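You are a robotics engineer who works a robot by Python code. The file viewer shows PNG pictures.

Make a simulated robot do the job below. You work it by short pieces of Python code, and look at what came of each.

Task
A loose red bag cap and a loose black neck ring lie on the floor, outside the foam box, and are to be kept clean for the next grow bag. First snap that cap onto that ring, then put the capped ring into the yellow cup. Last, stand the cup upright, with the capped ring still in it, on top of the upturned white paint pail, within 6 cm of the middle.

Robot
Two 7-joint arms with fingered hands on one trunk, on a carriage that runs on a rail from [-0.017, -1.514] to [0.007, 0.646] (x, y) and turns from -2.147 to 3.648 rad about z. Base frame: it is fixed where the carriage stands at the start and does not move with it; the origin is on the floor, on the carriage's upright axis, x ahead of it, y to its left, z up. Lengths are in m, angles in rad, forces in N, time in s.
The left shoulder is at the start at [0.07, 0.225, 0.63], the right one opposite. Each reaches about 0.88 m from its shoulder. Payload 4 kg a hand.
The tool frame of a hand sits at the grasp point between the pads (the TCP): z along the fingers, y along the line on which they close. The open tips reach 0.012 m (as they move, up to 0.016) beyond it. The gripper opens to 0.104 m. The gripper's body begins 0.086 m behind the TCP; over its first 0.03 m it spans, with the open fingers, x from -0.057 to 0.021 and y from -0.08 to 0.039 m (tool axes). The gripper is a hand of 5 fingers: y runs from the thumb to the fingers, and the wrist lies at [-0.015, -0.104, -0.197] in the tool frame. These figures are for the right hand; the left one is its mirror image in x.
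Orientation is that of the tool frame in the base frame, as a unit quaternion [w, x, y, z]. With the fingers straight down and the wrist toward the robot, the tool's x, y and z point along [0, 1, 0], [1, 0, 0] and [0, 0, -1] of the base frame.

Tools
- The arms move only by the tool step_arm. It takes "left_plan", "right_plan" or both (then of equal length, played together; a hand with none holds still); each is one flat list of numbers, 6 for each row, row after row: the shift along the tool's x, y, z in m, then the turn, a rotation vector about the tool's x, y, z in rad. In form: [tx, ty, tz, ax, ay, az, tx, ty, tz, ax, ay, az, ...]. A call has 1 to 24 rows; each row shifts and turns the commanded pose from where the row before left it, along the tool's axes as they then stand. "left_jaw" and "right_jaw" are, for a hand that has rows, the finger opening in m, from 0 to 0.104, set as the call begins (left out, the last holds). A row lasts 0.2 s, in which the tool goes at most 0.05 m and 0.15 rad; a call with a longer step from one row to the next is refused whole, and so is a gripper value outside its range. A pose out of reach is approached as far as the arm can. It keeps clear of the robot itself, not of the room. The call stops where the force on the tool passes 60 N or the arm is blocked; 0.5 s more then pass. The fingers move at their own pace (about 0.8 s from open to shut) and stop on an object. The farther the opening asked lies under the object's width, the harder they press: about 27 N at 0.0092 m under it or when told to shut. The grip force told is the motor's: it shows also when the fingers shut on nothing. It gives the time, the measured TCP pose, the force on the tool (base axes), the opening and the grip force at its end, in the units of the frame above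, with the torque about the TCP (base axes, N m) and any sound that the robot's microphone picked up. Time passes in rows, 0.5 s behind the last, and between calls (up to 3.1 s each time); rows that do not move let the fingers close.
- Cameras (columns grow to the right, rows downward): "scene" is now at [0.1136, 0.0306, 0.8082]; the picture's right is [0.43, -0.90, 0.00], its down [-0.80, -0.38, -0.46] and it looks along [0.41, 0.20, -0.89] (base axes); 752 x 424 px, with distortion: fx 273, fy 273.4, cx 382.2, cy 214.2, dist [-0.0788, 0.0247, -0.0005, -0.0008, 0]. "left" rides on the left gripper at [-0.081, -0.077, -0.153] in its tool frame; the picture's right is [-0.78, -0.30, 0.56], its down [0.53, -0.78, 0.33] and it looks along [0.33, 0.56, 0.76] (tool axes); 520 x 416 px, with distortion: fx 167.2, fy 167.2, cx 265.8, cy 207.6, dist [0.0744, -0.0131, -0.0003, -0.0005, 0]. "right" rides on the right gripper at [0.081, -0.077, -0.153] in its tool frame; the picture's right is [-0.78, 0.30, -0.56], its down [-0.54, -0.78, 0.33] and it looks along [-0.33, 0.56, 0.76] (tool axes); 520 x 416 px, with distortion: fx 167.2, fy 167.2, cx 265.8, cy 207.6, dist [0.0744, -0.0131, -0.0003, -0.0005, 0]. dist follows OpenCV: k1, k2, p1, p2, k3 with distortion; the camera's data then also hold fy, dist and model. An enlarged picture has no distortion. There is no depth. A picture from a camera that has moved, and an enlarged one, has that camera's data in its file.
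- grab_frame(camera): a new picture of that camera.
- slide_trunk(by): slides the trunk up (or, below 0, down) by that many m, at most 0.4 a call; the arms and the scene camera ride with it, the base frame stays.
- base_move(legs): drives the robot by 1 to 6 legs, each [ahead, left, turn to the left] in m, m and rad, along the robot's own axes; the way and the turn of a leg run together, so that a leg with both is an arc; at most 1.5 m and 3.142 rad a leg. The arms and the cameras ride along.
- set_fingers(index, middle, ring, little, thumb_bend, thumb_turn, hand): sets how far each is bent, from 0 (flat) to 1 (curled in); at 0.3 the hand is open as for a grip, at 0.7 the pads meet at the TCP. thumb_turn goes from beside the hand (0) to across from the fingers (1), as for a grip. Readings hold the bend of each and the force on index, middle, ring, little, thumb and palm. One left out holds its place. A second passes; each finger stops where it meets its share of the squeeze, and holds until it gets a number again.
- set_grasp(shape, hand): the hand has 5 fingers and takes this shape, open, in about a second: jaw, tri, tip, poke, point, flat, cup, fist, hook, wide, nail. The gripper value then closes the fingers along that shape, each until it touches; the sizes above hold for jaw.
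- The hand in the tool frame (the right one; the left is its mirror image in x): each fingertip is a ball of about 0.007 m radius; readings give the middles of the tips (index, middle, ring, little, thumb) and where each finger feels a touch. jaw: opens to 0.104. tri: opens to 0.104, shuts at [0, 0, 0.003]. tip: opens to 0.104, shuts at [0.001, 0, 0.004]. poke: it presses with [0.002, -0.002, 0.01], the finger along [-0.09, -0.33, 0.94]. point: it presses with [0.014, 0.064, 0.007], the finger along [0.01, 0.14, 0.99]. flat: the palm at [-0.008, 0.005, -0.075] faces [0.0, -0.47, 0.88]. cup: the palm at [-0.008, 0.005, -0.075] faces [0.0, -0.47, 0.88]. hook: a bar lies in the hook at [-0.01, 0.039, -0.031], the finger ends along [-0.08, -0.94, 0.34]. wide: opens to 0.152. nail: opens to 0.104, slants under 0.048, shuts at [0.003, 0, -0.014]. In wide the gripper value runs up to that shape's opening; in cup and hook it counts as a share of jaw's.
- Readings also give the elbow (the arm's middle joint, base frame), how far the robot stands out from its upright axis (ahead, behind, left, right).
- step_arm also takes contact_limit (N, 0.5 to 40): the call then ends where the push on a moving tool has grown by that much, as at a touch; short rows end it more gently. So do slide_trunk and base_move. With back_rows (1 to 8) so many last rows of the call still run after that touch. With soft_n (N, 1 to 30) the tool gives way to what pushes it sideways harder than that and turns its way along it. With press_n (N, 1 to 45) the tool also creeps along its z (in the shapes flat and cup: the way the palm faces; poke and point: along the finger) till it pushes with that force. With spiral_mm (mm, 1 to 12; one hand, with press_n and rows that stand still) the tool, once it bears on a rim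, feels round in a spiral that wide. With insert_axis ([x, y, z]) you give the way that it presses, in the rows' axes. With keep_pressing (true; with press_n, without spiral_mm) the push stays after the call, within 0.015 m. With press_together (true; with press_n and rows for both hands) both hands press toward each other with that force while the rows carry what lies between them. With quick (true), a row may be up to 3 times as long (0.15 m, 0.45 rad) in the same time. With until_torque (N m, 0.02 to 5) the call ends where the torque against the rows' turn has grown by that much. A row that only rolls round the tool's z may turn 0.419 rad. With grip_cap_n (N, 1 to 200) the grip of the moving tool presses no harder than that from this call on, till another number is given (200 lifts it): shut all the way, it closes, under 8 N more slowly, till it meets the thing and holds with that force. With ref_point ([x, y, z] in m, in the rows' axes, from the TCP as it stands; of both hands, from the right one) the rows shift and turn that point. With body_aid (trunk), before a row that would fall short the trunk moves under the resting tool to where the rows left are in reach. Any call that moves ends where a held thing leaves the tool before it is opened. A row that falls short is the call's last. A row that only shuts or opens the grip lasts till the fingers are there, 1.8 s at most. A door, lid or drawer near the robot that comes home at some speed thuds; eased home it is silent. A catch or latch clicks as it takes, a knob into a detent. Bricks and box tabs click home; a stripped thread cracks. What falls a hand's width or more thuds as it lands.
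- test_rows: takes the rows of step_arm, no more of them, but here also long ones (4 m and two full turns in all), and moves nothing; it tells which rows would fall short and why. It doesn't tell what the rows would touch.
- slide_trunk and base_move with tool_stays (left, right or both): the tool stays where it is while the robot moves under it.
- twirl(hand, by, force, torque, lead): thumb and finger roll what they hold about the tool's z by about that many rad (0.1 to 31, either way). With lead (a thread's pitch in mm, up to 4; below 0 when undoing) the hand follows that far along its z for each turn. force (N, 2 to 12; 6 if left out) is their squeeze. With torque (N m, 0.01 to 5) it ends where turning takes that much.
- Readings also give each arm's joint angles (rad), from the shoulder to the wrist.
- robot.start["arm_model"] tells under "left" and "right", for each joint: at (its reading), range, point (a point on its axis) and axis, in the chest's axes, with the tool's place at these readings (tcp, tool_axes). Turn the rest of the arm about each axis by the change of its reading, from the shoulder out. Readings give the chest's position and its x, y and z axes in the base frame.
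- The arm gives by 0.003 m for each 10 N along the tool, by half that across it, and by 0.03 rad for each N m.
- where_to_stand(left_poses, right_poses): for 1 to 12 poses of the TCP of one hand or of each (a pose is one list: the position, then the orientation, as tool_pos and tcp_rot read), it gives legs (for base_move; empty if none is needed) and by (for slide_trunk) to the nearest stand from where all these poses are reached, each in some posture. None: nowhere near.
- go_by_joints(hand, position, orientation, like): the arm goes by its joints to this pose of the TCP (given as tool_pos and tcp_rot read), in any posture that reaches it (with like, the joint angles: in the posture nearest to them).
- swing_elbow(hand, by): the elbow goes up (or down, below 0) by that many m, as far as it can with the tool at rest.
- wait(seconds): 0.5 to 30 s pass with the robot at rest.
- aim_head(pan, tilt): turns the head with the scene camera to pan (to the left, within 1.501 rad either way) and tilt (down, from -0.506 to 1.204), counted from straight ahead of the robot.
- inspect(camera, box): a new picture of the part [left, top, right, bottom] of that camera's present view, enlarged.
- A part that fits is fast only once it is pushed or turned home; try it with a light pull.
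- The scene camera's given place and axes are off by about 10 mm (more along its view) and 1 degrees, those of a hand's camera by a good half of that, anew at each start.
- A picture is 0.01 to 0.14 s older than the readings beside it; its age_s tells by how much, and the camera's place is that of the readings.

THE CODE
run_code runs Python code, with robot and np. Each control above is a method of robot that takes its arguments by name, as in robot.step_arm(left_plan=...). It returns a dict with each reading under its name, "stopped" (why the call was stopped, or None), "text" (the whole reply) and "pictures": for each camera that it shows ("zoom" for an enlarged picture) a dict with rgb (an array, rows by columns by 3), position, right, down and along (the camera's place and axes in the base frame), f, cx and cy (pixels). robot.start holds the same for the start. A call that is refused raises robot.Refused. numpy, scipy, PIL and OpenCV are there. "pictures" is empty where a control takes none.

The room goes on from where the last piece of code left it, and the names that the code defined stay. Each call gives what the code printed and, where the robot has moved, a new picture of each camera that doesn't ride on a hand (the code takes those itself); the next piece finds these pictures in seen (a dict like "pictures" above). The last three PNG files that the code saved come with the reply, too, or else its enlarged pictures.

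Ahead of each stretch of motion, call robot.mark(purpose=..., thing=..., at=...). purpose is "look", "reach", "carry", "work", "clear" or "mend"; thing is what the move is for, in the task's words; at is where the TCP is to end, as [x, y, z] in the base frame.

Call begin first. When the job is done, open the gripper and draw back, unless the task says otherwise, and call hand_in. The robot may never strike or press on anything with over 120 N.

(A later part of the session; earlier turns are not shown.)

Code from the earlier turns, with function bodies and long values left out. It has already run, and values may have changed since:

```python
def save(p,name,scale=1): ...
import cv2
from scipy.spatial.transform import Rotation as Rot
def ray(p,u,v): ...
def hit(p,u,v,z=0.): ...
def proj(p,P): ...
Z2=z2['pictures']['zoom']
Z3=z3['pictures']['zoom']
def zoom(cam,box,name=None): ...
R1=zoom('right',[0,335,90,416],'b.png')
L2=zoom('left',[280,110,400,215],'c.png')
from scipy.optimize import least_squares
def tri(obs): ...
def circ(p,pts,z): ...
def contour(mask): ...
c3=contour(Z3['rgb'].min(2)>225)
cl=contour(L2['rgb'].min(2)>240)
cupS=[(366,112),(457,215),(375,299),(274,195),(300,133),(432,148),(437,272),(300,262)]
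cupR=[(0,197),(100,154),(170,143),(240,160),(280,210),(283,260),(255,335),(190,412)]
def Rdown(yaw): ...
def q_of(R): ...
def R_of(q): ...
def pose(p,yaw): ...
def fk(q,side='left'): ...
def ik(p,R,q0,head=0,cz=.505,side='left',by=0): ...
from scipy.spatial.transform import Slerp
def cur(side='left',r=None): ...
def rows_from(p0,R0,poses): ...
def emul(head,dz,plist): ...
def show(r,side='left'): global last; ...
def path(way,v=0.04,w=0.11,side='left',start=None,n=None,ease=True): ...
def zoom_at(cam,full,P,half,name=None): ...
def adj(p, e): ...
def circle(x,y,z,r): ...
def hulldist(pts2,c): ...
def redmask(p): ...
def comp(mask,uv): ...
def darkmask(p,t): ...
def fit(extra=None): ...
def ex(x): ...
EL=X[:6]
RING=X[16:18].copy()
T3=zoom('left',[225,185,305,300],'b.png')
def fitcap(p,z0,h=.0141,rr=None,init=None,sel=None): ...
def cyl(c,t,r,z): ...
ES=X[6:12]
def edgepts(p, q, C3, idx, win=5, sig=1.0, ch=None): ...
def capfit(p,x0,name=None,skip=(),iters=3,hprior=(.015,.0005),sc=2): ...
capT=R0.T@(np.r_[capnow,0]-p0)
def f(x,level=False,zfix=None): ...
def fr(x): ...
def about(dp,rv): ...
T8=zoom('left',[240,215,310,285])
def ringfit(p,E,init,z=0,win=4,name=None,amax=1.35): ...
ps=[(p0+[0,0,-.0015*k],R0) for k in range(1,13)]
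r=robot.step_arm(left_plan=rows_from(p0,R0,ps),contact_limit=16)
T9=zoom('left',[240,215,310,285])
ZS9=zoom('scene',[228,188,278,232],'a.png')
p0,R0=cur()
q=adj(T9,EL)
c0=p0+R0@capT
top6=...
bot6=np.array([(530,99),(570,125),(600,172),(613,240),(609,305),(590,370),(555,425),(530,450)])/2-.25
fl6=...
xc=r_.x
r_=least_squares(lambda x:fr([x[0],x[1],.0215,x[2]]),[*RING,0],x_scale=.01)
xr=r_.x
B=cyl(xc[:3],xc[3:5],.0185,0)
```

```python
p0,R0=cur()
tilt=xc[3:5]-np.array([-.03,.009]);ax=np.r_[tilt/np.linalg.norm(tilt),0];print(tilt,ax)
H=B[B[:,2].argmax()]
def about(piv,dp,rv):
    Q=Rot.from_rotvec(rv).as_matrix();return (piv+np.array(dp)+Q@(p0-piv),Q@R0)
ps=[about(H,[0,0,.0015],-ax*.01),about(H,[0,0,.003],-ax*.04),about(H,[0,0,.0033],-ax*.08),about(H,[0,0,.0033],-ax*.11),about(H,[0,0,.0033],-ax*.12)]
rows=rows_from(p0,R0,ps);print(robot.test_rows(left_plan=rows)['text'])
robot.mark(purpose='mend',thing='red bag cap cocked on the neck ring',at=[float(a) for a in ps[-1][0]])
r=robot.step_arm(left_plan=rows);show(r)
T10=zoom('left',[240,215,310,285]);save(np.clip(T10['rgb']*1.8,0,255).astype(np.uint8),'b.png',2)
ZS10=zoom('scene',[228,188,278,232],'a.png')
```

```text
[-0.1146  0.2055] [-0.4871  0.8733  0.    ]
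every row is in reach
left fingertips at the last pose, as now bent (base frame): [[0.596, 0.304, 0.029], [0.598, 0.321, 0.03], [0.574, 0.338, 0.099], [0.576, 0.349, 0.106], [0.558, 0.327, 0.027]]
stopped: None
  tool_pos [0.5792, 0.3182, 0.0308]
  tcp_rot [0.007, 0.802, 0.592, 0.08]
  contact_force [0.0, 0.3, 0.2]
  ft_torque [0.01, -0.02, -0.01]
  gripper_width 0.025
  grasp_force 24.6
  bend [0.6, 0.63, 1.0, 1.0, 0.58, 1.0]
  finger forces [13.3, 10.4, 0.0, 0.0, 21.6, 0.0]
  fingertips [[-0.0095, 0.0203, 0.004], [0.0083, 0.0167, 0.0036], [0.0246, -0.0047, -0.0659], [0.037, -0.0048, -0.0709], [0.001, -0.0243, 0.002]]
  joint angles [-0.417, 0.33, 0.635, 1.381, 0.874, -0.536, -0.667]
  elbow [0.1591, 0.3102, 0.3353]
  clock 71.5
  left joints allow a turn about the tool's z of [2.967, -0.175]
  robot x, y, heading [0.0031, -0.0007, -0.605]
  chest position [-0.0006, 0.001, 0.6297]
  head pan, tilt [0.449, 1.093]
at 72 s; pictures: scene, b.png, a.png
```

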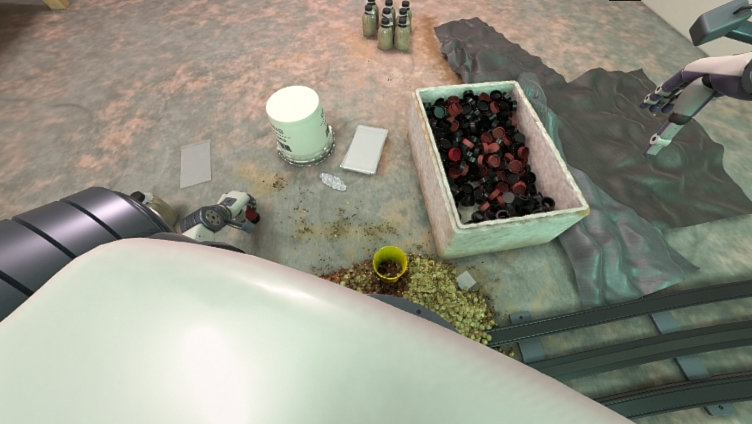

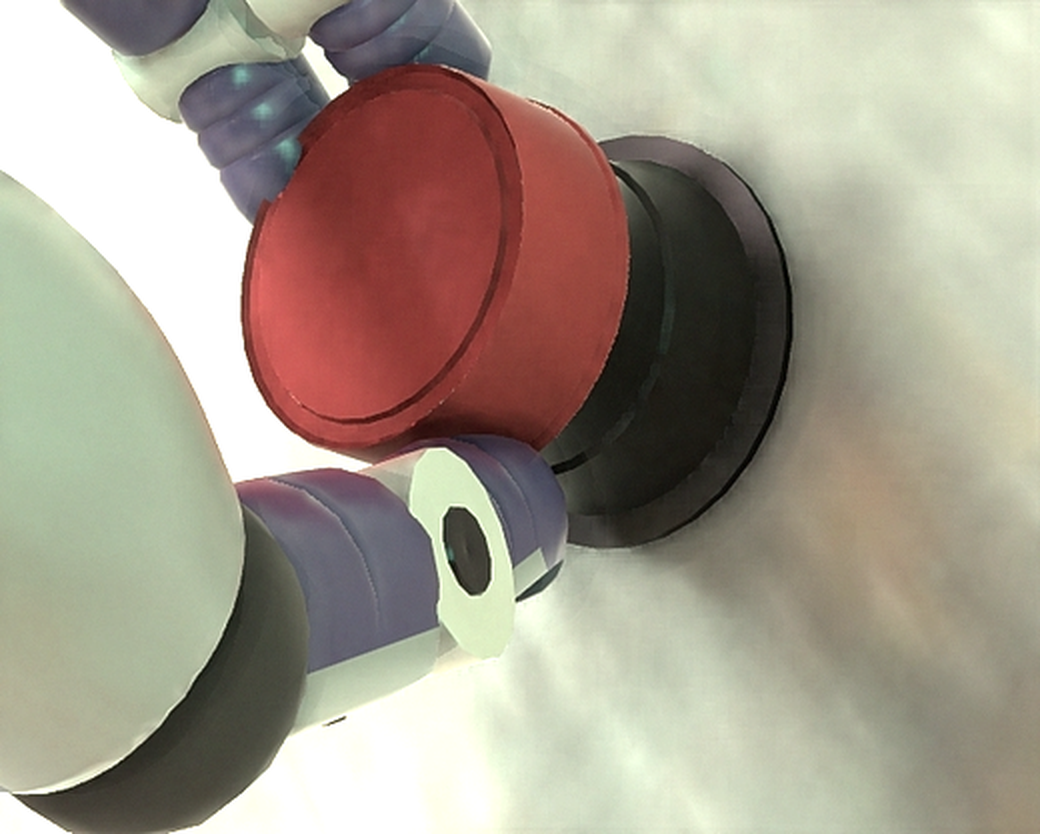

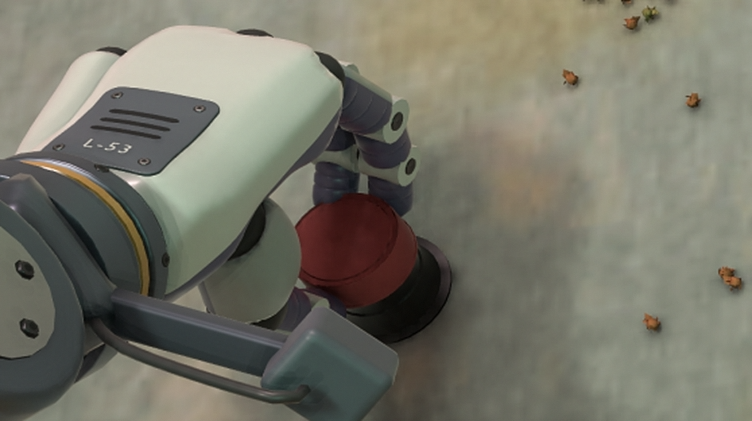

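```python
def both(p,top,bot,fl):
    global q,top6,bot6,fl6,c0
    p0,R0=cur();q=adj(p,EL);c0=p0+R0@capT
    top6,bot6,fl6=[np.array(a)/2-.25 for a in (top,bot,fl)]
    r_=least_squares(f,[*c0,-.02,.02,.015,.0186],x_scale=.01);xc=r_.x;print('cap',xc.round(4),r_.cost.round(2),'tilt-bias',xc[3:5]-[-.033,.012])
    r_=least_squares(lambda x:fr([*x,0]),[*RING,.0216],x_scale=.01);print('ring',r_.x,r_.cost)
    r_=least_squares(lambda x:fr([x[0],x[1],.0215,x[2]]),[*RING,0],x_scale=.01);print('ring free z',r_.x,r_.cost);xr=r_.x
    print('cap-ring',xc[:3]-xr,'cap in tool',R0.T@(xc[:3]-p0))
    return xc,xr
xc,xr=both(T10,[(241,305),(247,362),(273,414),(315,447),(523,205),(516,275),(490,340),(455,392),(512,140),(478,85),(430,64),(365,77),(312,122),(260,208)],
[(540,102),(580,127),(613,172),(629,238),(624,305),(604,370),(572,420),(545,446)],
[(605,142),(650,134),(700,147),(748,188),(780,245),(793,312),(784,385),(752,455),(705,510),(655,540),(610,548),(572,543)])
```

```text
cap [ 0.5735  0.3154  0.0217 -0.021   0.0375  0.0151  0.0185] 7.2 tilt-bias [0.012  0.0255]
ring [0.5736 0.3157 0.0214] 1.6829354096763858
ring free z [ 0.5743  0.3161 -0.001 ] 1.6777888980776305
cap-ring [-0.0008 -0.0007  0.0226] cap in tool [-0.0054 -0.0055  0.008 ]
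at 72 s; pictures: none, as the robot has not moved
```

```python
p0,R0=cur()
ps=[(p0+[0,0,-.0015*k],R0) for k in range(1,12)]
robot.mark(purpose='work',thing='red bag cap onto black neck ring',at=[.579,.318,.019])
r=robot.step_arm(left_plan=rows_from(p0,R0,ps),contact_limit=8);show(r)
T11=zoom('left',[240,215,310,285]);save(np.clip(T11['rgb']*1.8,0,255).astype(np.uint8),'b.png',2)
ZS11=zoom('scene',[228,188,278,232],'a.png')
```

```text
stopped: stopped in row 11 (left hand): the force on the tool changed by as much as was asked; the commanded pose now lies on the row's line, as far along as the tool got
  tool_pos [0.5803, 0.3181, 0.0228]
  tcp_rot [0.008, 0.802, 0.591, 0.084]
  contact_force [-0.2, 0.5, 2.9]
  ft_torque [0.0, -0.02, -0.02]
  gripper_width 0.025
  grasp_force 24.4
  bend [0.61, 0.63, 1.0, 1.0, 0.58, 1.0]
  finger forces [14.7, 9.1, 0.0, 0.2, 21.9, 0.1]
  fingertips [[-0.0093, 0.0184, 0.0044], [0.0088, 0.0175, 0.0033], [0.0246, -0.0047, -0.0659], [0.037, -0.0048, -0.0709], [0.0024, -0.0227, 0.0019]]
  joint angles [-0.408, 0.337, 0.616, 1.342, 0.906, -0.503, -0.696]
  elbow [0.164, 0.3102, 0.3334]
  clock 75.0
  left joints allow a turn about the tool's z of [2.967, -0.175]
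  robot x, y, heading [0.0031, -0.0007, -0.605]
  chest position [-0.0008, 0.0009, 0.6296]
  head pan, tilt [0.449, 1.093]
  heard snap
  stopped in row 11 (left hand) the force on the tool changed by as much as was asked; the commanded pose now lies on the row's line, as far along as the tool got
at 76 s; pictures: scene, b.png, a.png
```

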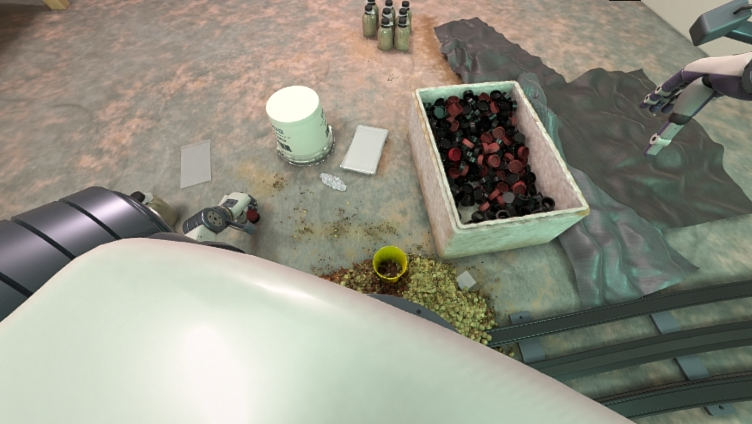

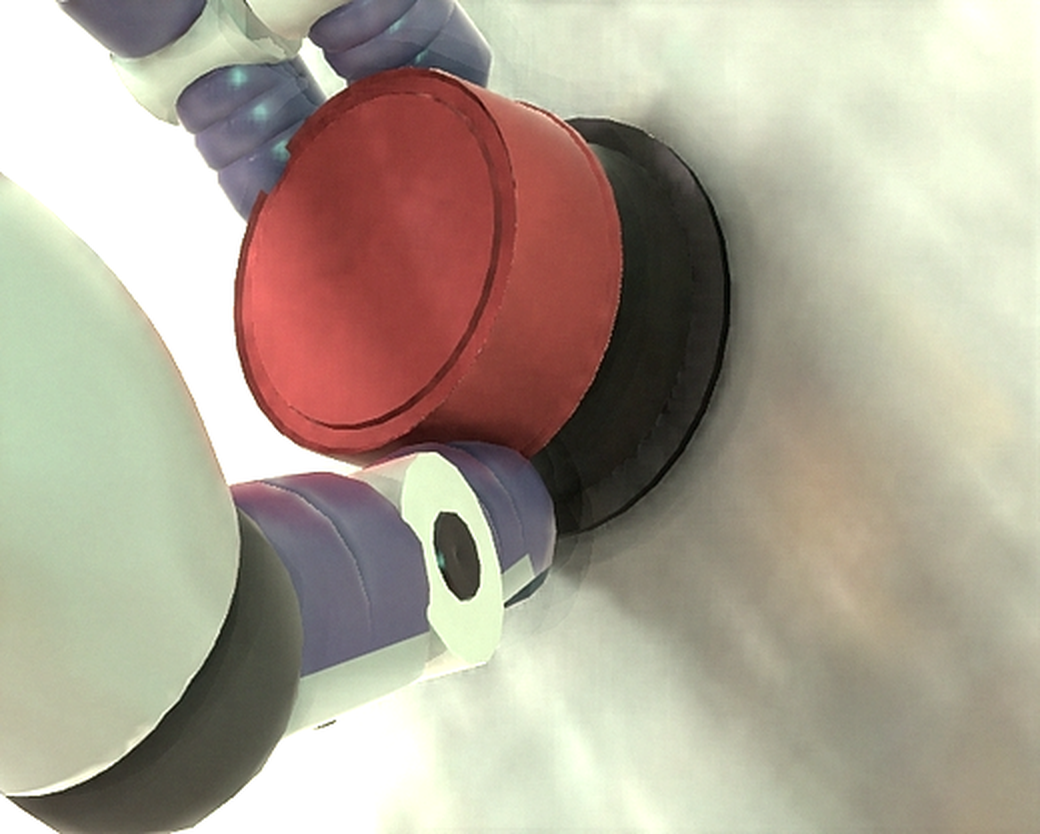

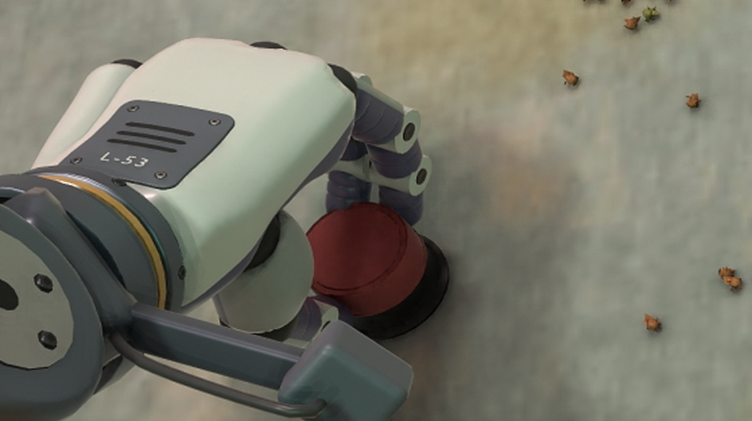

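```python
xc,xr=both(T11,[(234,305),(240,362),(268,416),(312,451),(516,210),(509,280),(484,345),(450,397),(506,145),(472,90),(422,68),(360,81),(305,126),(254,208)],
[(532,105),(573,131),(606,176),(622,242),(617,310),(597,375),(565,426),(538,452)],
[(570,120),(592,116),(640,129),(688,168),(718,222),(731,290),(724,360),(695,435),(650,492),(600,526),(565,535)])
ZC=zoom('scene',[360,232,425,300]);save(ZC,'a.png',1.5)
ZP=zoom('scene',[250,75,350,175],'c.png')
cp=contour(ZP['rgb'].min(2)>222)
RN=robot.grab_frame(camera='right')['pictures']['right'];save(RN,'b.png',2)
for z in (.18,.19,.2,.21,.22):
    print(z,circ(adj(Z3,ES),c3[::5],z)[0],circ(adj(ZP,ES),cp[::5],z),circ(adj(L2,EL),cl[::5],z)[0])
```

```text
cap [ 0.5762  0.3163  0.0129 -0.0183  0.0216  0.0153  0.0185] 8.52 tilt-bias [0.0147 0.0096]
ring [0.5763 0.3168 0.0213] 1.2964279384021116
ring free z [ 0.5775  0.3174 -0.0015] 1.2924451086471018
cap-ring [-0.0013 -0.0011  0.0144] cap in tool [-0.0042 -0.0045  0.009 ]
0.18 [0.8905 0.1349 0.087 ] (array([0.8896, 0.137 , 0.087 ]), np.float64(0.0008)) [0.8846 0.1308 0.0879]
0.19 [0.878  0.1333 0.0856] (array([0.8771, 0.1341, 0.0856]), np.float64(0.0008)) [0.876  0.132  0.0859]
0.2 [0.8656 0.1316 0.0842] (array([0.8646, 0.1313, 0.0841]), np.float64(0.0008)) [0.8674 0.1332 0.084 ]
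0.21 [0.8531 0.13   0.0828] (array([0.8521, 0.1284, 0.0827]), np.float64(0.0008)) [0.8588 0.1345 0.0821]
0.22 [0.8406 0.1283 0.0814] (array([0.8396, 0.1256, 0.0813]), np.float64(0.0008)) [0.8502 0.1357 0.0801]
at 80 s; pictures: a.png, c.png, b.png
```

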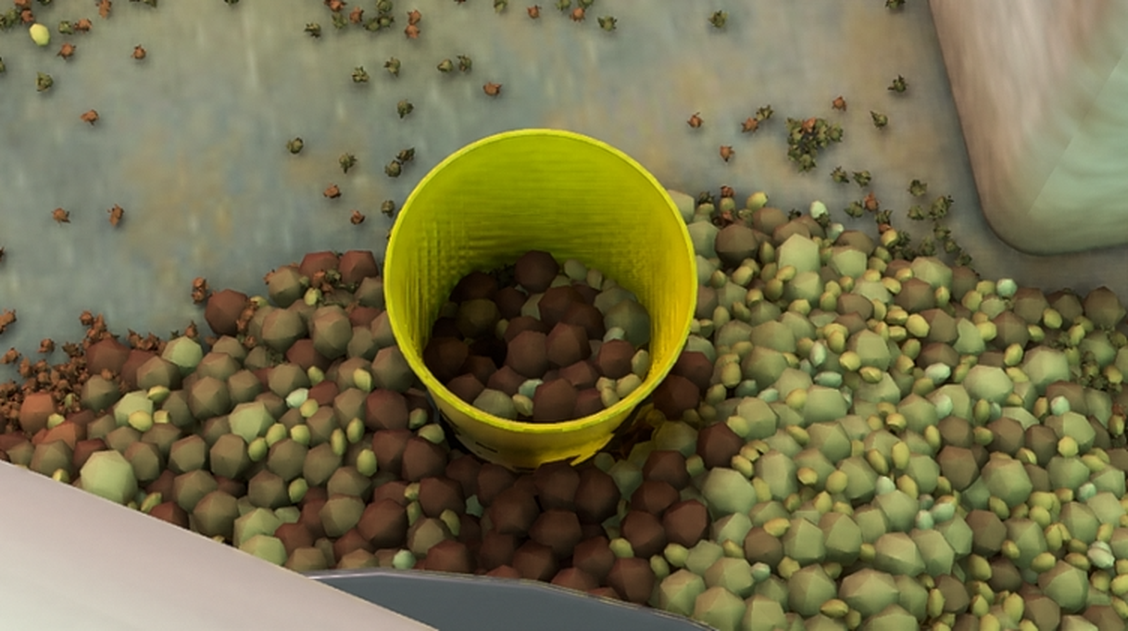

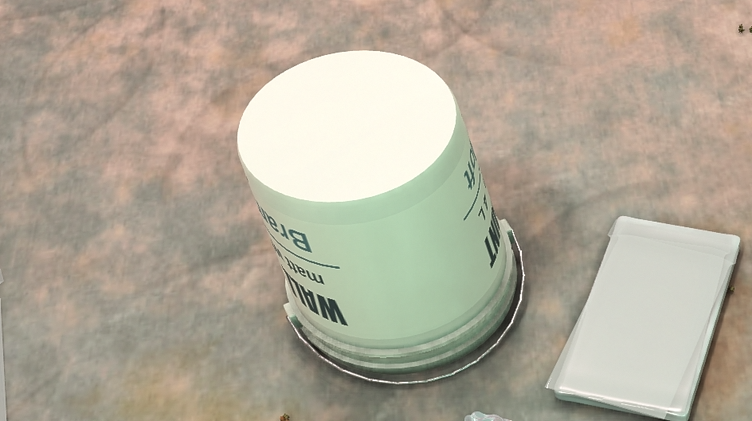

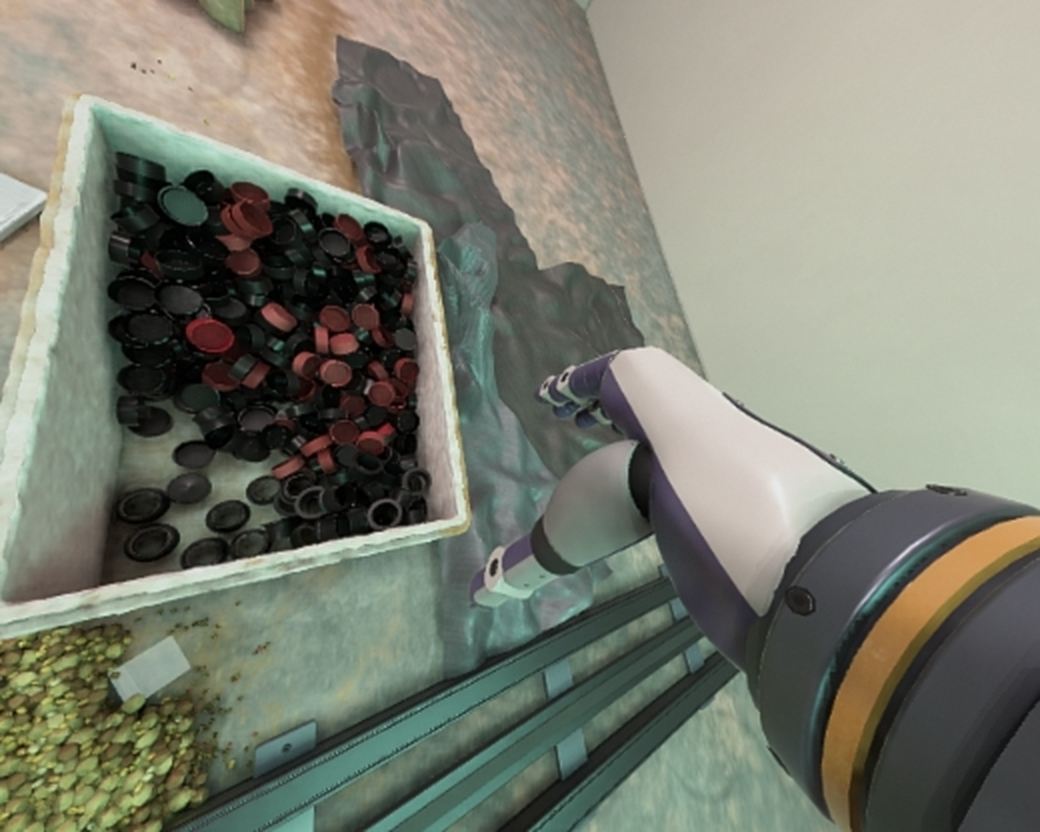

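```python
p0,R0=cur()
TF=zoom('left',[195,165,305,305]);q=adj(TF,EL)
im=cv2.resize(np.clip(TF['rgb']*1.5,0,255).astype(np.uint8),None,fx=2.5,fy=2.5,interpolation=cv2.INTER_CUBIC)
for xpl,ys,col in ((-.009,np.arange(.02,.061,.01),(0,255,0)),(0.0,np.arange(-.06,-.019,.01),(255,255,0))):
    for y in ys:
        for z in np.arange(-.07,.011,.01):
            u,v=proj(q,p0+R0@np.array([xpl,y,z]))[0]*2.5
            cv2.circle(im,(int(u),int(v)),2,col,-1);cv2.putText(im,f'{round(y*100)},{round(z*100)}',(int(u)+3,int(v)-3),0,.36,col,1)
save(im,'b.png')
cupC=np.array([(540,128),(697,278),(545,433),(384,275),(430,170),(650,172),(652,388),(430,388)])/1.5
for z in (.085,.09,.095,.1,.105,.11):
    print(z,circ(adj(ZC,ES),cupC,z)[0],circ(adj(Z2,ES),cupS,z)[0],circ(R1,cupR,z)[0])
```

```text
0.085 [ 0.3321 -0.0964  0.0463] [ 0.3305 -0.0997  0.0464] [ 0.3252 -0.0928  0.0467]
0.09 [ 0.3306 -0.096   0.046 ] [ 0.329  -0.0988  0.0461] [ 0.3269 -0.0933  0.0463]
0.095 [ 0.329  -0.0956  0.0457] [ 0.3275 -0.0978  0.0458] [ 0.3287 -0.0938  0.0458]
0.1 [ 0.3275 -0.0952  0.0453] [ 0.326  -0.0969  0.0454] [ 0.3305 -0.0942  0.0454]
0.105 [ 0.326  -0.0948  0.045 ] [ 0.3245 -0.096   0.0451] [ 0.3322 -0.0947  0.045 ]
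0.11 [ 0.3244 -0.0944  0.0447] [ 0.323  -0.095   0.0448] [ 0.334  -0.0952  0.0446]
at 83 s; pictures: b.png
```

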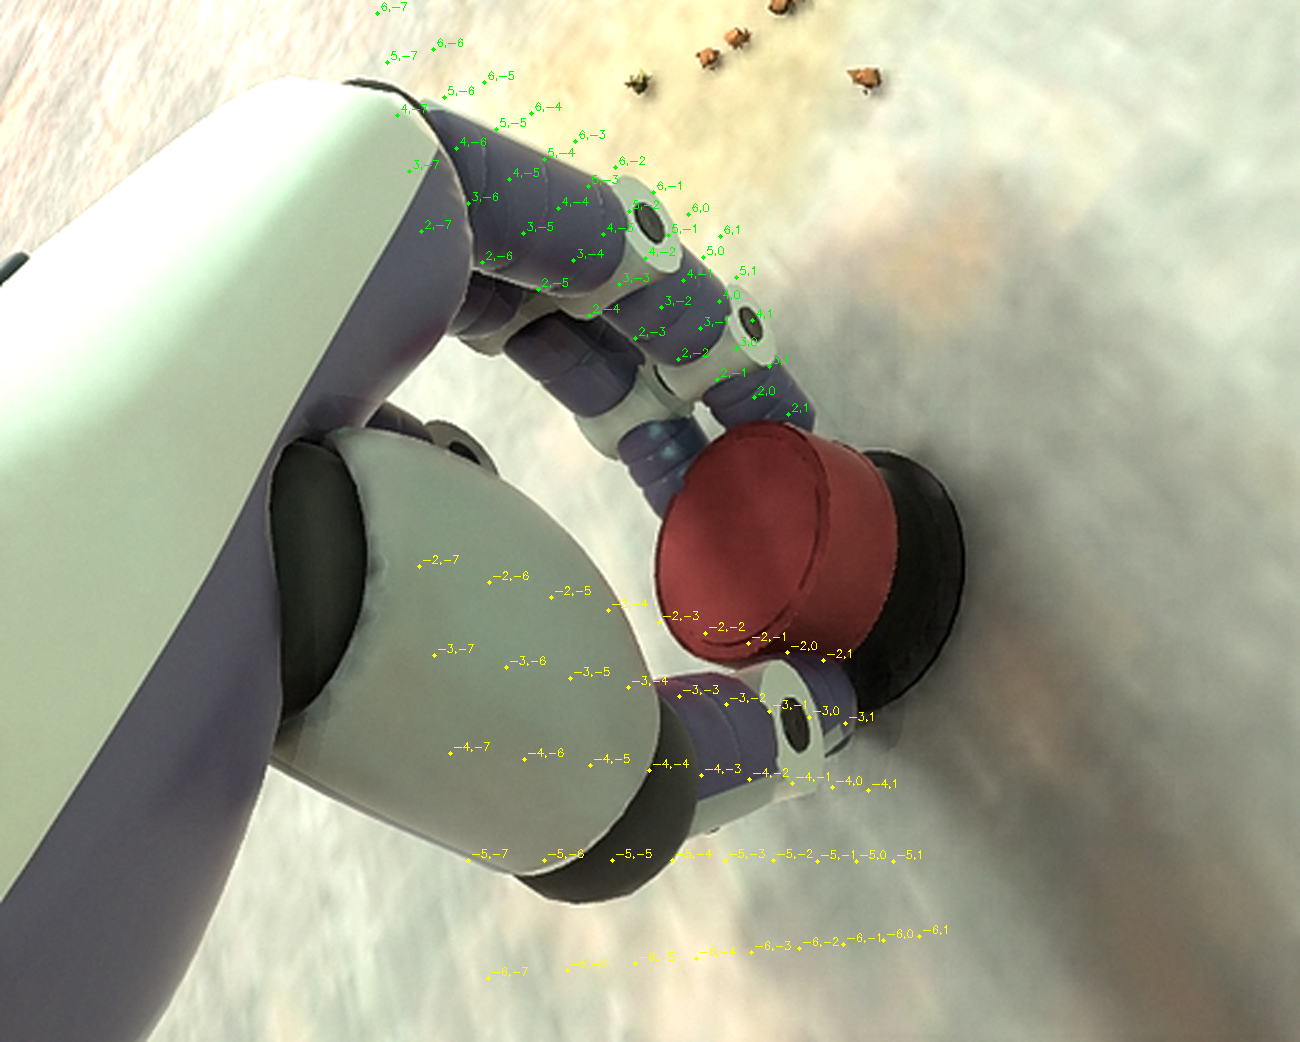

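```python
CUP=np.array([.3285,-.0955]);PAIL=np.array([.871,.133])
p0,R0=cur()
for yc in (-.7,-.9,-1.1):
    Rc=Rdown(yc)
    mid=lambda t:Slerp([0,1],Rot.from_matrix([R0,Rc]))(t).as_matrix()
    way=[(p0+[-.003,-.004,.035],R0),(np.array([.52,.23,.125]),mid(.3)),(np.array([.385,-.005,.165]),mid(.85)),(np.r_[CUP,.145],Rc)]
    rows=path(way,v=.04,w=.1)
    more=rows_from(np.r_[CUP,.145],Rc,[(np.r_[CUP,.08],Rc),(np.r_[CUP+.01,.17],Rc),([.6,.03,.32],Rdown(-.5)),([*PAIL,.32],Rdown(-.2)),([*PAIL,.27],Rdown(-.2))])
    n=len(rows)//6
    print(yc,n,robot.test_rows(left_plan=rows)['text'].split('\n')[0])
    print('   ',robot.test_rows(left_plan=rows_from(p0,R0,way)+more)['text'].split('\n')[0])
    cam=np.r_[CUP,.08]+Rc@np.array([-.081,-.077,-.153]);print('   cam',cam,np.linalg.norm(cam[:2]))
```

```text
-0.7 16 every row is in reach
    left hand would fall short: row 5 (row 5: the arm would meet the robot's body; short by 0.022 m and 0.0 rad; another posture of the arm reaches the last pose; with body_aid the robot looks for a place from which the rows are in reach)
   cam [ 0.2174 -0.1078  0.233 ] 0.24270337838400688
-0.9 16 every row is in reach
    every row is in reach
   cam [ 0.2172 -0.0855  0.233 ] 0.23342258700634272
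-1.1 16 every row is in reach
    every row is in reach
   cam [ 0.2214 -0.0636  0.233 ] 0.23034483428756036
at 86 s; pictures: scene
```

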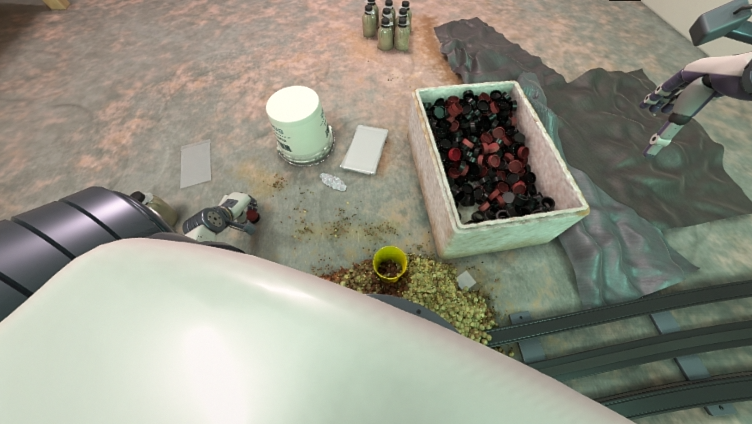

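```python
res={}
for yc in (-1.05,-1.2,-1.35):
    Rc=Rdown(yc)
    mid=lambda t:Slerp([0,1],Rot.from_matrix([R0,Rc]))(t).as_matrix()
    way=[(p0+[-.003,-.004,.035],R0),(np.array([.52,.23,.125]),mid(.3)),(np.array([.385,-.005,.165]),mid(.85)),(np.r_[CUP,.145],Rc)]
    more=rows_from(np.r_[CUP,.145],Rc,[(np.r_[CUP,.08],Rc),(np.r_[CUP-[.008,0],.07],Rc),(np.r_[CUP+.01,.18],Rc),([.6,.03,.32],Rdown(-.5)),([*PAIL,.32],Rdown(-.2)),([*PAIL,.27],Rdown(-.2))])
    t=robot.test_rows(left_plan=rows_from(p0,R0,way)+more)['text'].split('\n')[0];print(yc,t)
    res[yc]=(t,way)
ok=[y for y in (-1.2,-1.05,-1.35) if res[y][0].startswith('every')]
if ok:
    YC=ok[0];Rc=Rdown(YC);rows=path(res[YC][1],v=.04,w=.1);print(YC,len(rows)//6)
    robot.mark(purpose='carry',thing='capped ring into the yellow cup',at=[*map(float,CUP),.087])
    r=robot.step_arm(left_plan=rows);show(r)
    LF12=robot.grab_frame(camera='left')['pictures']['left'];save(LF12,'a.png',2)
    T12=zoom('left',[230,195,380,335]);save(T12,'b.png',2)
```

```text
-1.05 every row is in reach
-1.2 every row is in reach
-1.35 every row is in reach
-1.2 16
stopped: None
  tool_pos [0.3293, -0.0956, 0.145]
  tcp_rot [-0.003, 0.983, 0.185, -0.001]
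  contact_force [-0.4, -0.5, -1.0]
  ft_torque [0.01, 0.01, 0.02]
  gripper_width 0.0233
  grasp_force 25.1
  bend [0.61, 0.63, 1.0, 1.0, 0.58, 1.0]
  finger forces [15.8, 5.9, 0.1, 0.1, 21.2, 0.0]
  fingertips [[-0.0093, 0.0187, 0.0031], [0.0099, 0.0169, 0.0034], [0.0246, -0.0047, -0.0659], [0.037, -0.0048, -0.0709], [0.0021, -0.0241, 0.0025]]
  joint angles [-0.431, 0.22, -0.293, 2.182, 0.222, -1.079, -0.251]
  elbow [0.1246, 0.2705, 0.3198]
  clock 93.1
  left joints allow a turn about the tool's z of [4.712, -0.349]
  robot x, y, heading [0.0031, -0.0007, -0.605]
  chest position [-0.0006, 0.001, 0.6295]
  head pan, tilt [0.449, 1.093]
at 94 s; pictures: scene, a.png, b.png
```

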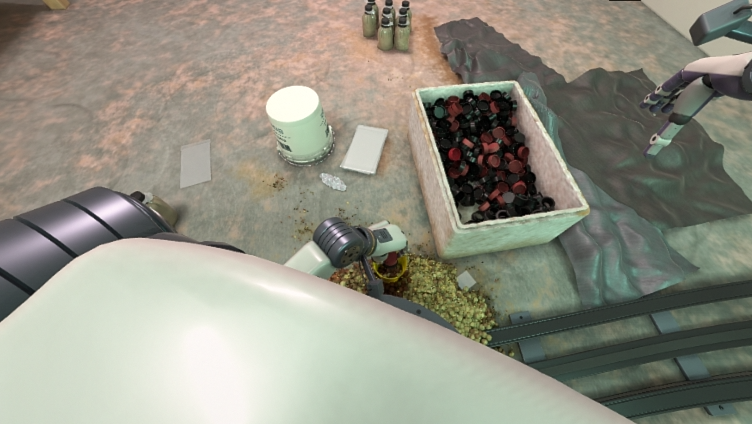

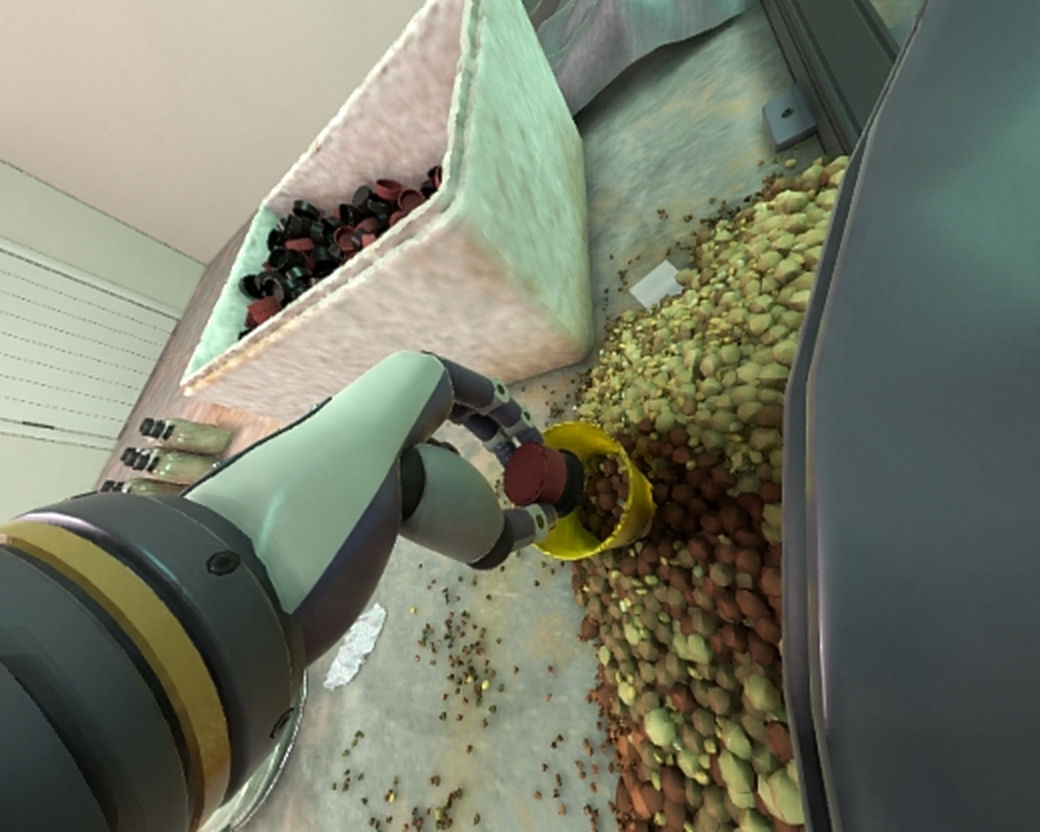

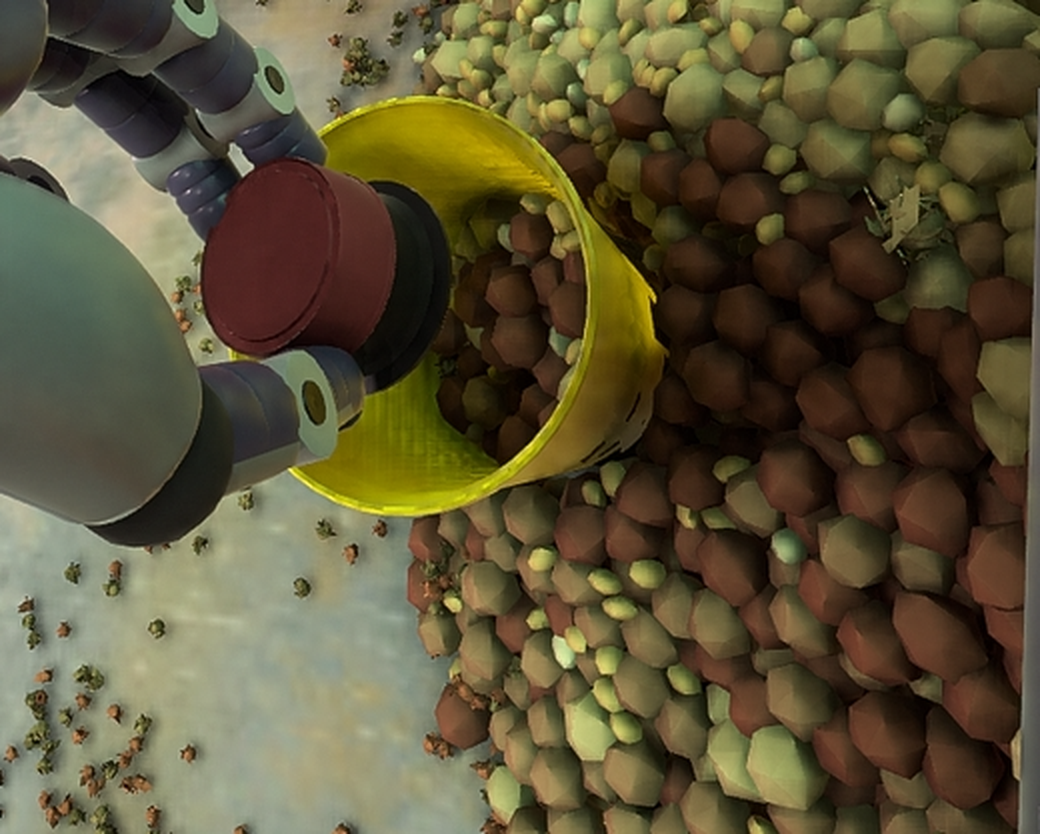

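```python
q=adj(T12,EL);p0,R0=cur()
cupL=np.array([(320,133),(365,105),(430,96),(490,113),(545,155),(580,210),(594,290),(587,360),(560,425),(505,480),(415,517),(345,507),(292,473)])/2-.25
for z in (.09,.093,.096,.099,.102): print(z,circ(q,cupL,z),circ(adj(ZC,ES),cupC,z)[0])
qs=adj(ZC,ES)
print('pale pellet in cup',tri([(q,561/2,342/2),(qs,531/1.5,388/1.5)]))
print('pale pellet outside',tri([(q,787/2,546/2),(qs,403/1.5,559/1.5)]))
print('floor crumb',tri([(q,302/2,587/2),(qs,294/1.5,146/1.5)]))
```

```text
0.09 (array([ 0.3354, -0.0968,  0.0482]), np.float64(0.0006)) [ 0.3306 -0.096   0.046 ]
0.093 (array([ 0.3338, -0.0961,  0.0475]), np.float64(0.0006)) [ 0.3296 -0.0958  0.0458]
0.096 (array([ 0.3322, -0.0954,  0.0468]), np.float64(0.0006)) [ 0.3287 -0.0955  0.0456]
0.099 (array([ 0.3306, -0.0947,  0.0462]), np.float64(0.0006)) [ 0.3278 -0.0953  0.0454]
0.102 (array([ 0.329 , -0.0941,  0.0455]), np.float64(0.0006)) [ 0.3269 -0.095   0.0452]
pale pellet in cup (array([ 0.3109, -0.09  ,  0.0443]), [0.0010488584724313965, 0.0010488584724314594])
pale pellet outside (array([ 0.2632, -0.0439,  0.0608]), [0.0007899514140803742, 0.000789951414080502])
floor crumb (array([ 0.4122, -0.0288,  0.0102]), [0.00029048945811594216, 0.000290489458115945])
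at 94 s; pictures: none, as the robot has not moved
```

```python
p0,R0=cur();CUP=np.array([.329,-.0943])
tgt=np.r_[CUP,.091]+Rc[:,1]*.001
robot.mark(purpose='carry',thing='capped ring into the yellow cup',at=[float(a) for a in tgt])
r=robot.step_arm(left_plan=path([(tgt,Rc)],v=.012),contact_limit=2.5);show(r)
T13=zoom('left',[215,175,365,315]);save(T13,'b.png',2)
ZC13=zoom('scene',[350,220,430,300],'a.png')
```

```text
stopped: stopped in row 7 (left hand): the force on the tool changed by as much as was asked; the commanded pose now lies on the row's line, as far along as the tool got
  tool_pos [0.3288, -0.0957, 0.091]
  tcp_rot [0.003, 0.983, 0.185, -0.003]
  contact_force [-0.7, 0.8, 0.4]
  ft_torque [0.01, -0.02, 0.01]
  gripper_width 0.0229
  grasp_force 24.8
  bend [0.61, 0.63, 1.0, 1.0, 0.58, 1.0]
  finger forces [15.4, 7.8, 0.0, 0.0, 21.9, 0.0]
  fingertips [[-0.0093, 0.0187, 0.0031], [0.0099, 0.0169, 0.0034], [0.0246, -0.0047, -0.0659], [0.037, -0.0048, -0.0709], [0.003, -0.0228, 0.0032]]
  joint angles [-0.433, 0.227, -0.305, 2.018, 0.246, -0.906, -0.283]
  elbow [0.1224, 0.2754, 0.3176]
  clock 97.1
  left joints allow a turn about the tool's z of [4.538, 0.0]
  robot x, y, heading [0.0031, -0.0007, -0.605]
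  chest position [-0.0006, 0.001, 0.6295]
  head pan, tilt [0.449, 1.093]
  stopped in row 7 (left hand) the force on the tool changed by as much as was asked; the commanded pose now lies on the row's line, as far along as the tool got
at 98 s; pictures: scene, b.png, a.png
```

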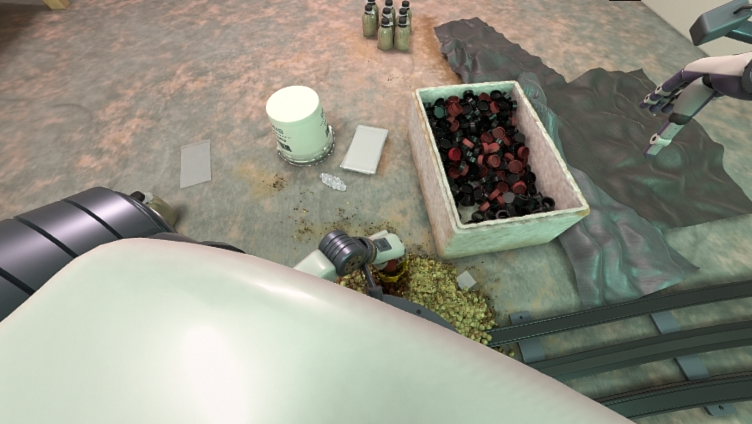

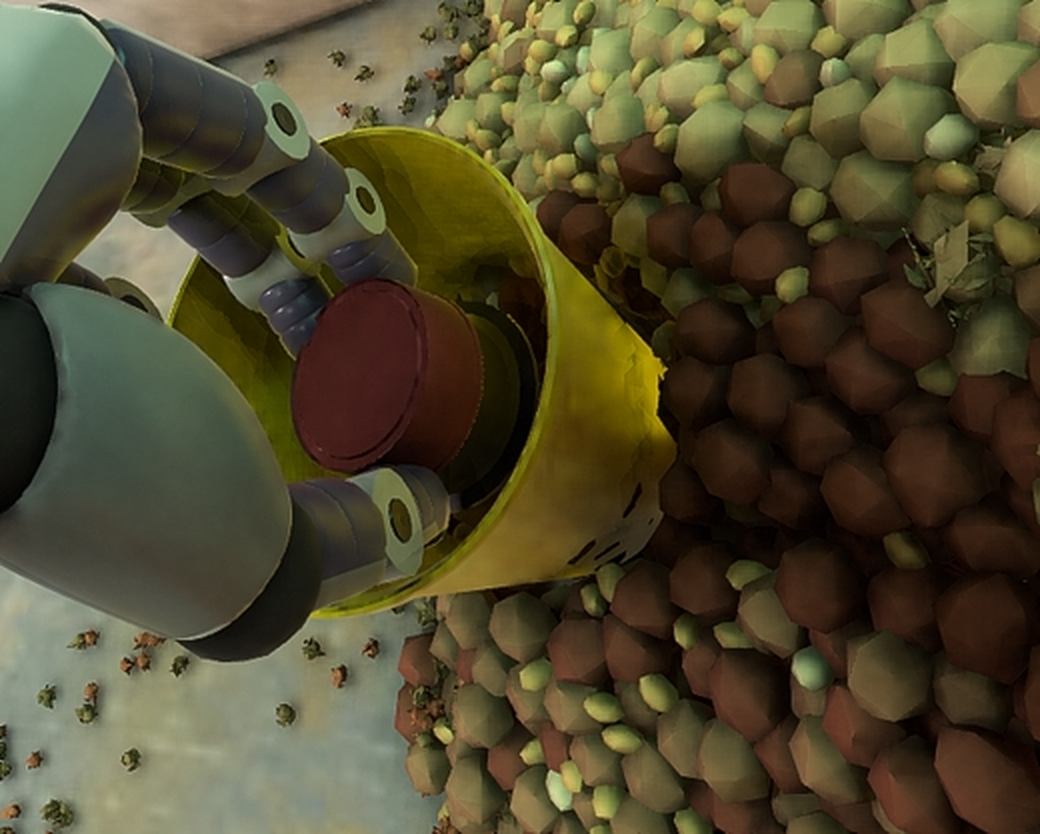

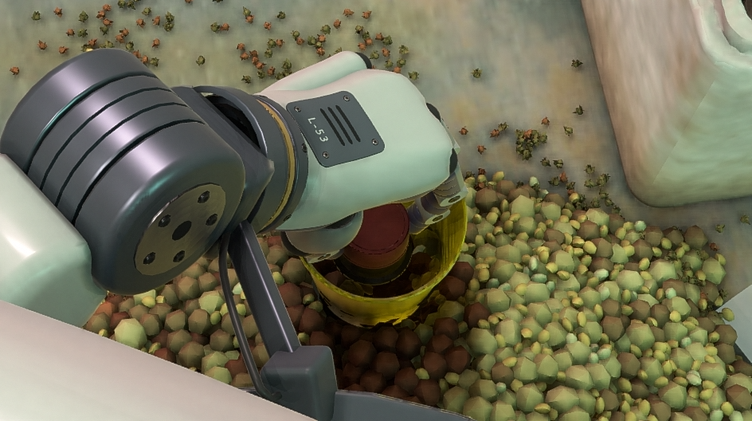

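```python
q13=adj(T13,EL);p0,R0=cur()
cupL2=np.array([(325,138),(385,126),(445,138),(500,175),(540,230),(558,300),(556,380),(535,455),(495,530),(445,580),(390,606),(325,617),(168,322),(195,258)])/2-.25
for z in (.093,.096,.099,.102,.105,.108): print(z,circ(q,cupL,z),circ(q13,cupL2,z))
print('floor crumb',tri([(q,302/2,587/2),(q13,286/2,714/2)]))
print('pellet',tri([(q,787/2,546/2),(q13,811/2,667/2)]))
for z in (.099,.102):
    c=circ(q13,cupL2,z)[0];print('cup in tool',R0.T@(np.r_[c[:2],z]-p0))
```

```text
0.093 (array([ 0.3338, -0.0961,  0.0475]), np.float64(0.0006)) (array([ 0.3346, -0.0979,  0.0479]), np.float64(0.0006))
0.096 (array([ 0.3322, -0.0954,  0.0468]), np.float64(0.0006)) (array([ 0.3324, -0.0969,  0.047 ]), np.float64(0.0006))
0.099 (array([ 0.3306, -0.0947,  0.0462]), np.float64(0.0006)) (array([ 0.3302, -0.0959,  0.0461]), np.float64(0.0005))
0.102 (array([ 0.329 , -0.0941,  0.0455]), np.float64(0.0006)) (array([ 0.328 , -0.0949,  0.0452]), np.float64(0.0005))
0.105 (array([ 0.3274, -0.0934,  0.0448]), np.float64(0.0006)) (array([ 0.3258, -0.0939,  0.0443]), np.float64(0.0005))
0.108 (array([ 0.3258, -0.0927,  0.0441]), np.float64(0.0006)) (array([ 0.3236, -0.093 ,  0.0434]), np.float64(0.0005))
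floor crumb (array([ 0.435 , -0.0259, -0.0251]), [0.0002110898293985935, 0.00021108982939858383])
pellet (array([ 0.2746, -0.042 , -0.0014]), [4.0581456462351644e-05, 4.058145646234397e-05])
cup in tool [ 0.0012  0.0007 -0.008 ]
cup in tool [-0.0005 -0.001  -0.011 ]
at 98 s; pictures: none, as the robot has not moved
```

```python
p0,R0=cur()
sh=R0[:,1]*.002
ps=[(p0+sh*.7,R0),(p0+sh,R0),(p0+sh,R0),(p0+sh,R0),(p0+sh+[0,0,.006],R0),(p0+sh*.7+[0,0,.018],R0),(p0+sh*.3+[0,0,.029],R0),(p0+[0,0,.035],R0)]
robot.mark(purpose='clear',thing='capped ring in the yellow cup',at=[float(a) for a in ps[-1][0]])
r=robot.step_arm(left_plan=rows_from(p0,R0,ps),left_jaw=0.038);show(r)
T14=zoom('left',[215,175,365,315]);save(T14,'b.png',2)
ZC14=zoom('scene',[360,232,425,300],'a.png')
```

```text
stopped: None
  tool_pos [0.3283, -0.0953, 0.1264]
  tcp_rot [0.003, 0.983, 0.185, -0.003]
  contact_force [0.0, 0.2, 1.2]
  ft_torque [0.01, -0.04, -0.01]
  gripper_width 0.0364
  grasp_force 0.1
  bend [0.56, 0.54, 0.95, 0.96, 0.57, 1.0]
  finger forces [0.0, 0.0, 0.0, 0.1, 0.0, 0.0]
  fingertips [[-0.0092, 0.0247, 0.004], [0.0094, 0.0276, 0.0041], [0.0246, -0.0064, -0.056], [0.0363, -0.0075, -0.0617], [-0.0002, -0.0249, 0.0028]]
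  joint angles [-0.436, 0.23, -0.3, 2.126, 0.234, -1.009, -0.255]
  elbow [0.123, 0.2753, 0.3209]
  clock 99.8
  left joints allow a turn about the tool's z of [4.712, -0.349]
  robot x, y, heading [0.0031, -0.0007, -0.605]
  chest position [-0.0006, 0.001, 0.6295]
  head pan, tilt [0.449, 1.093]
at 101 s; pictures: scene, b.png, a.png
```

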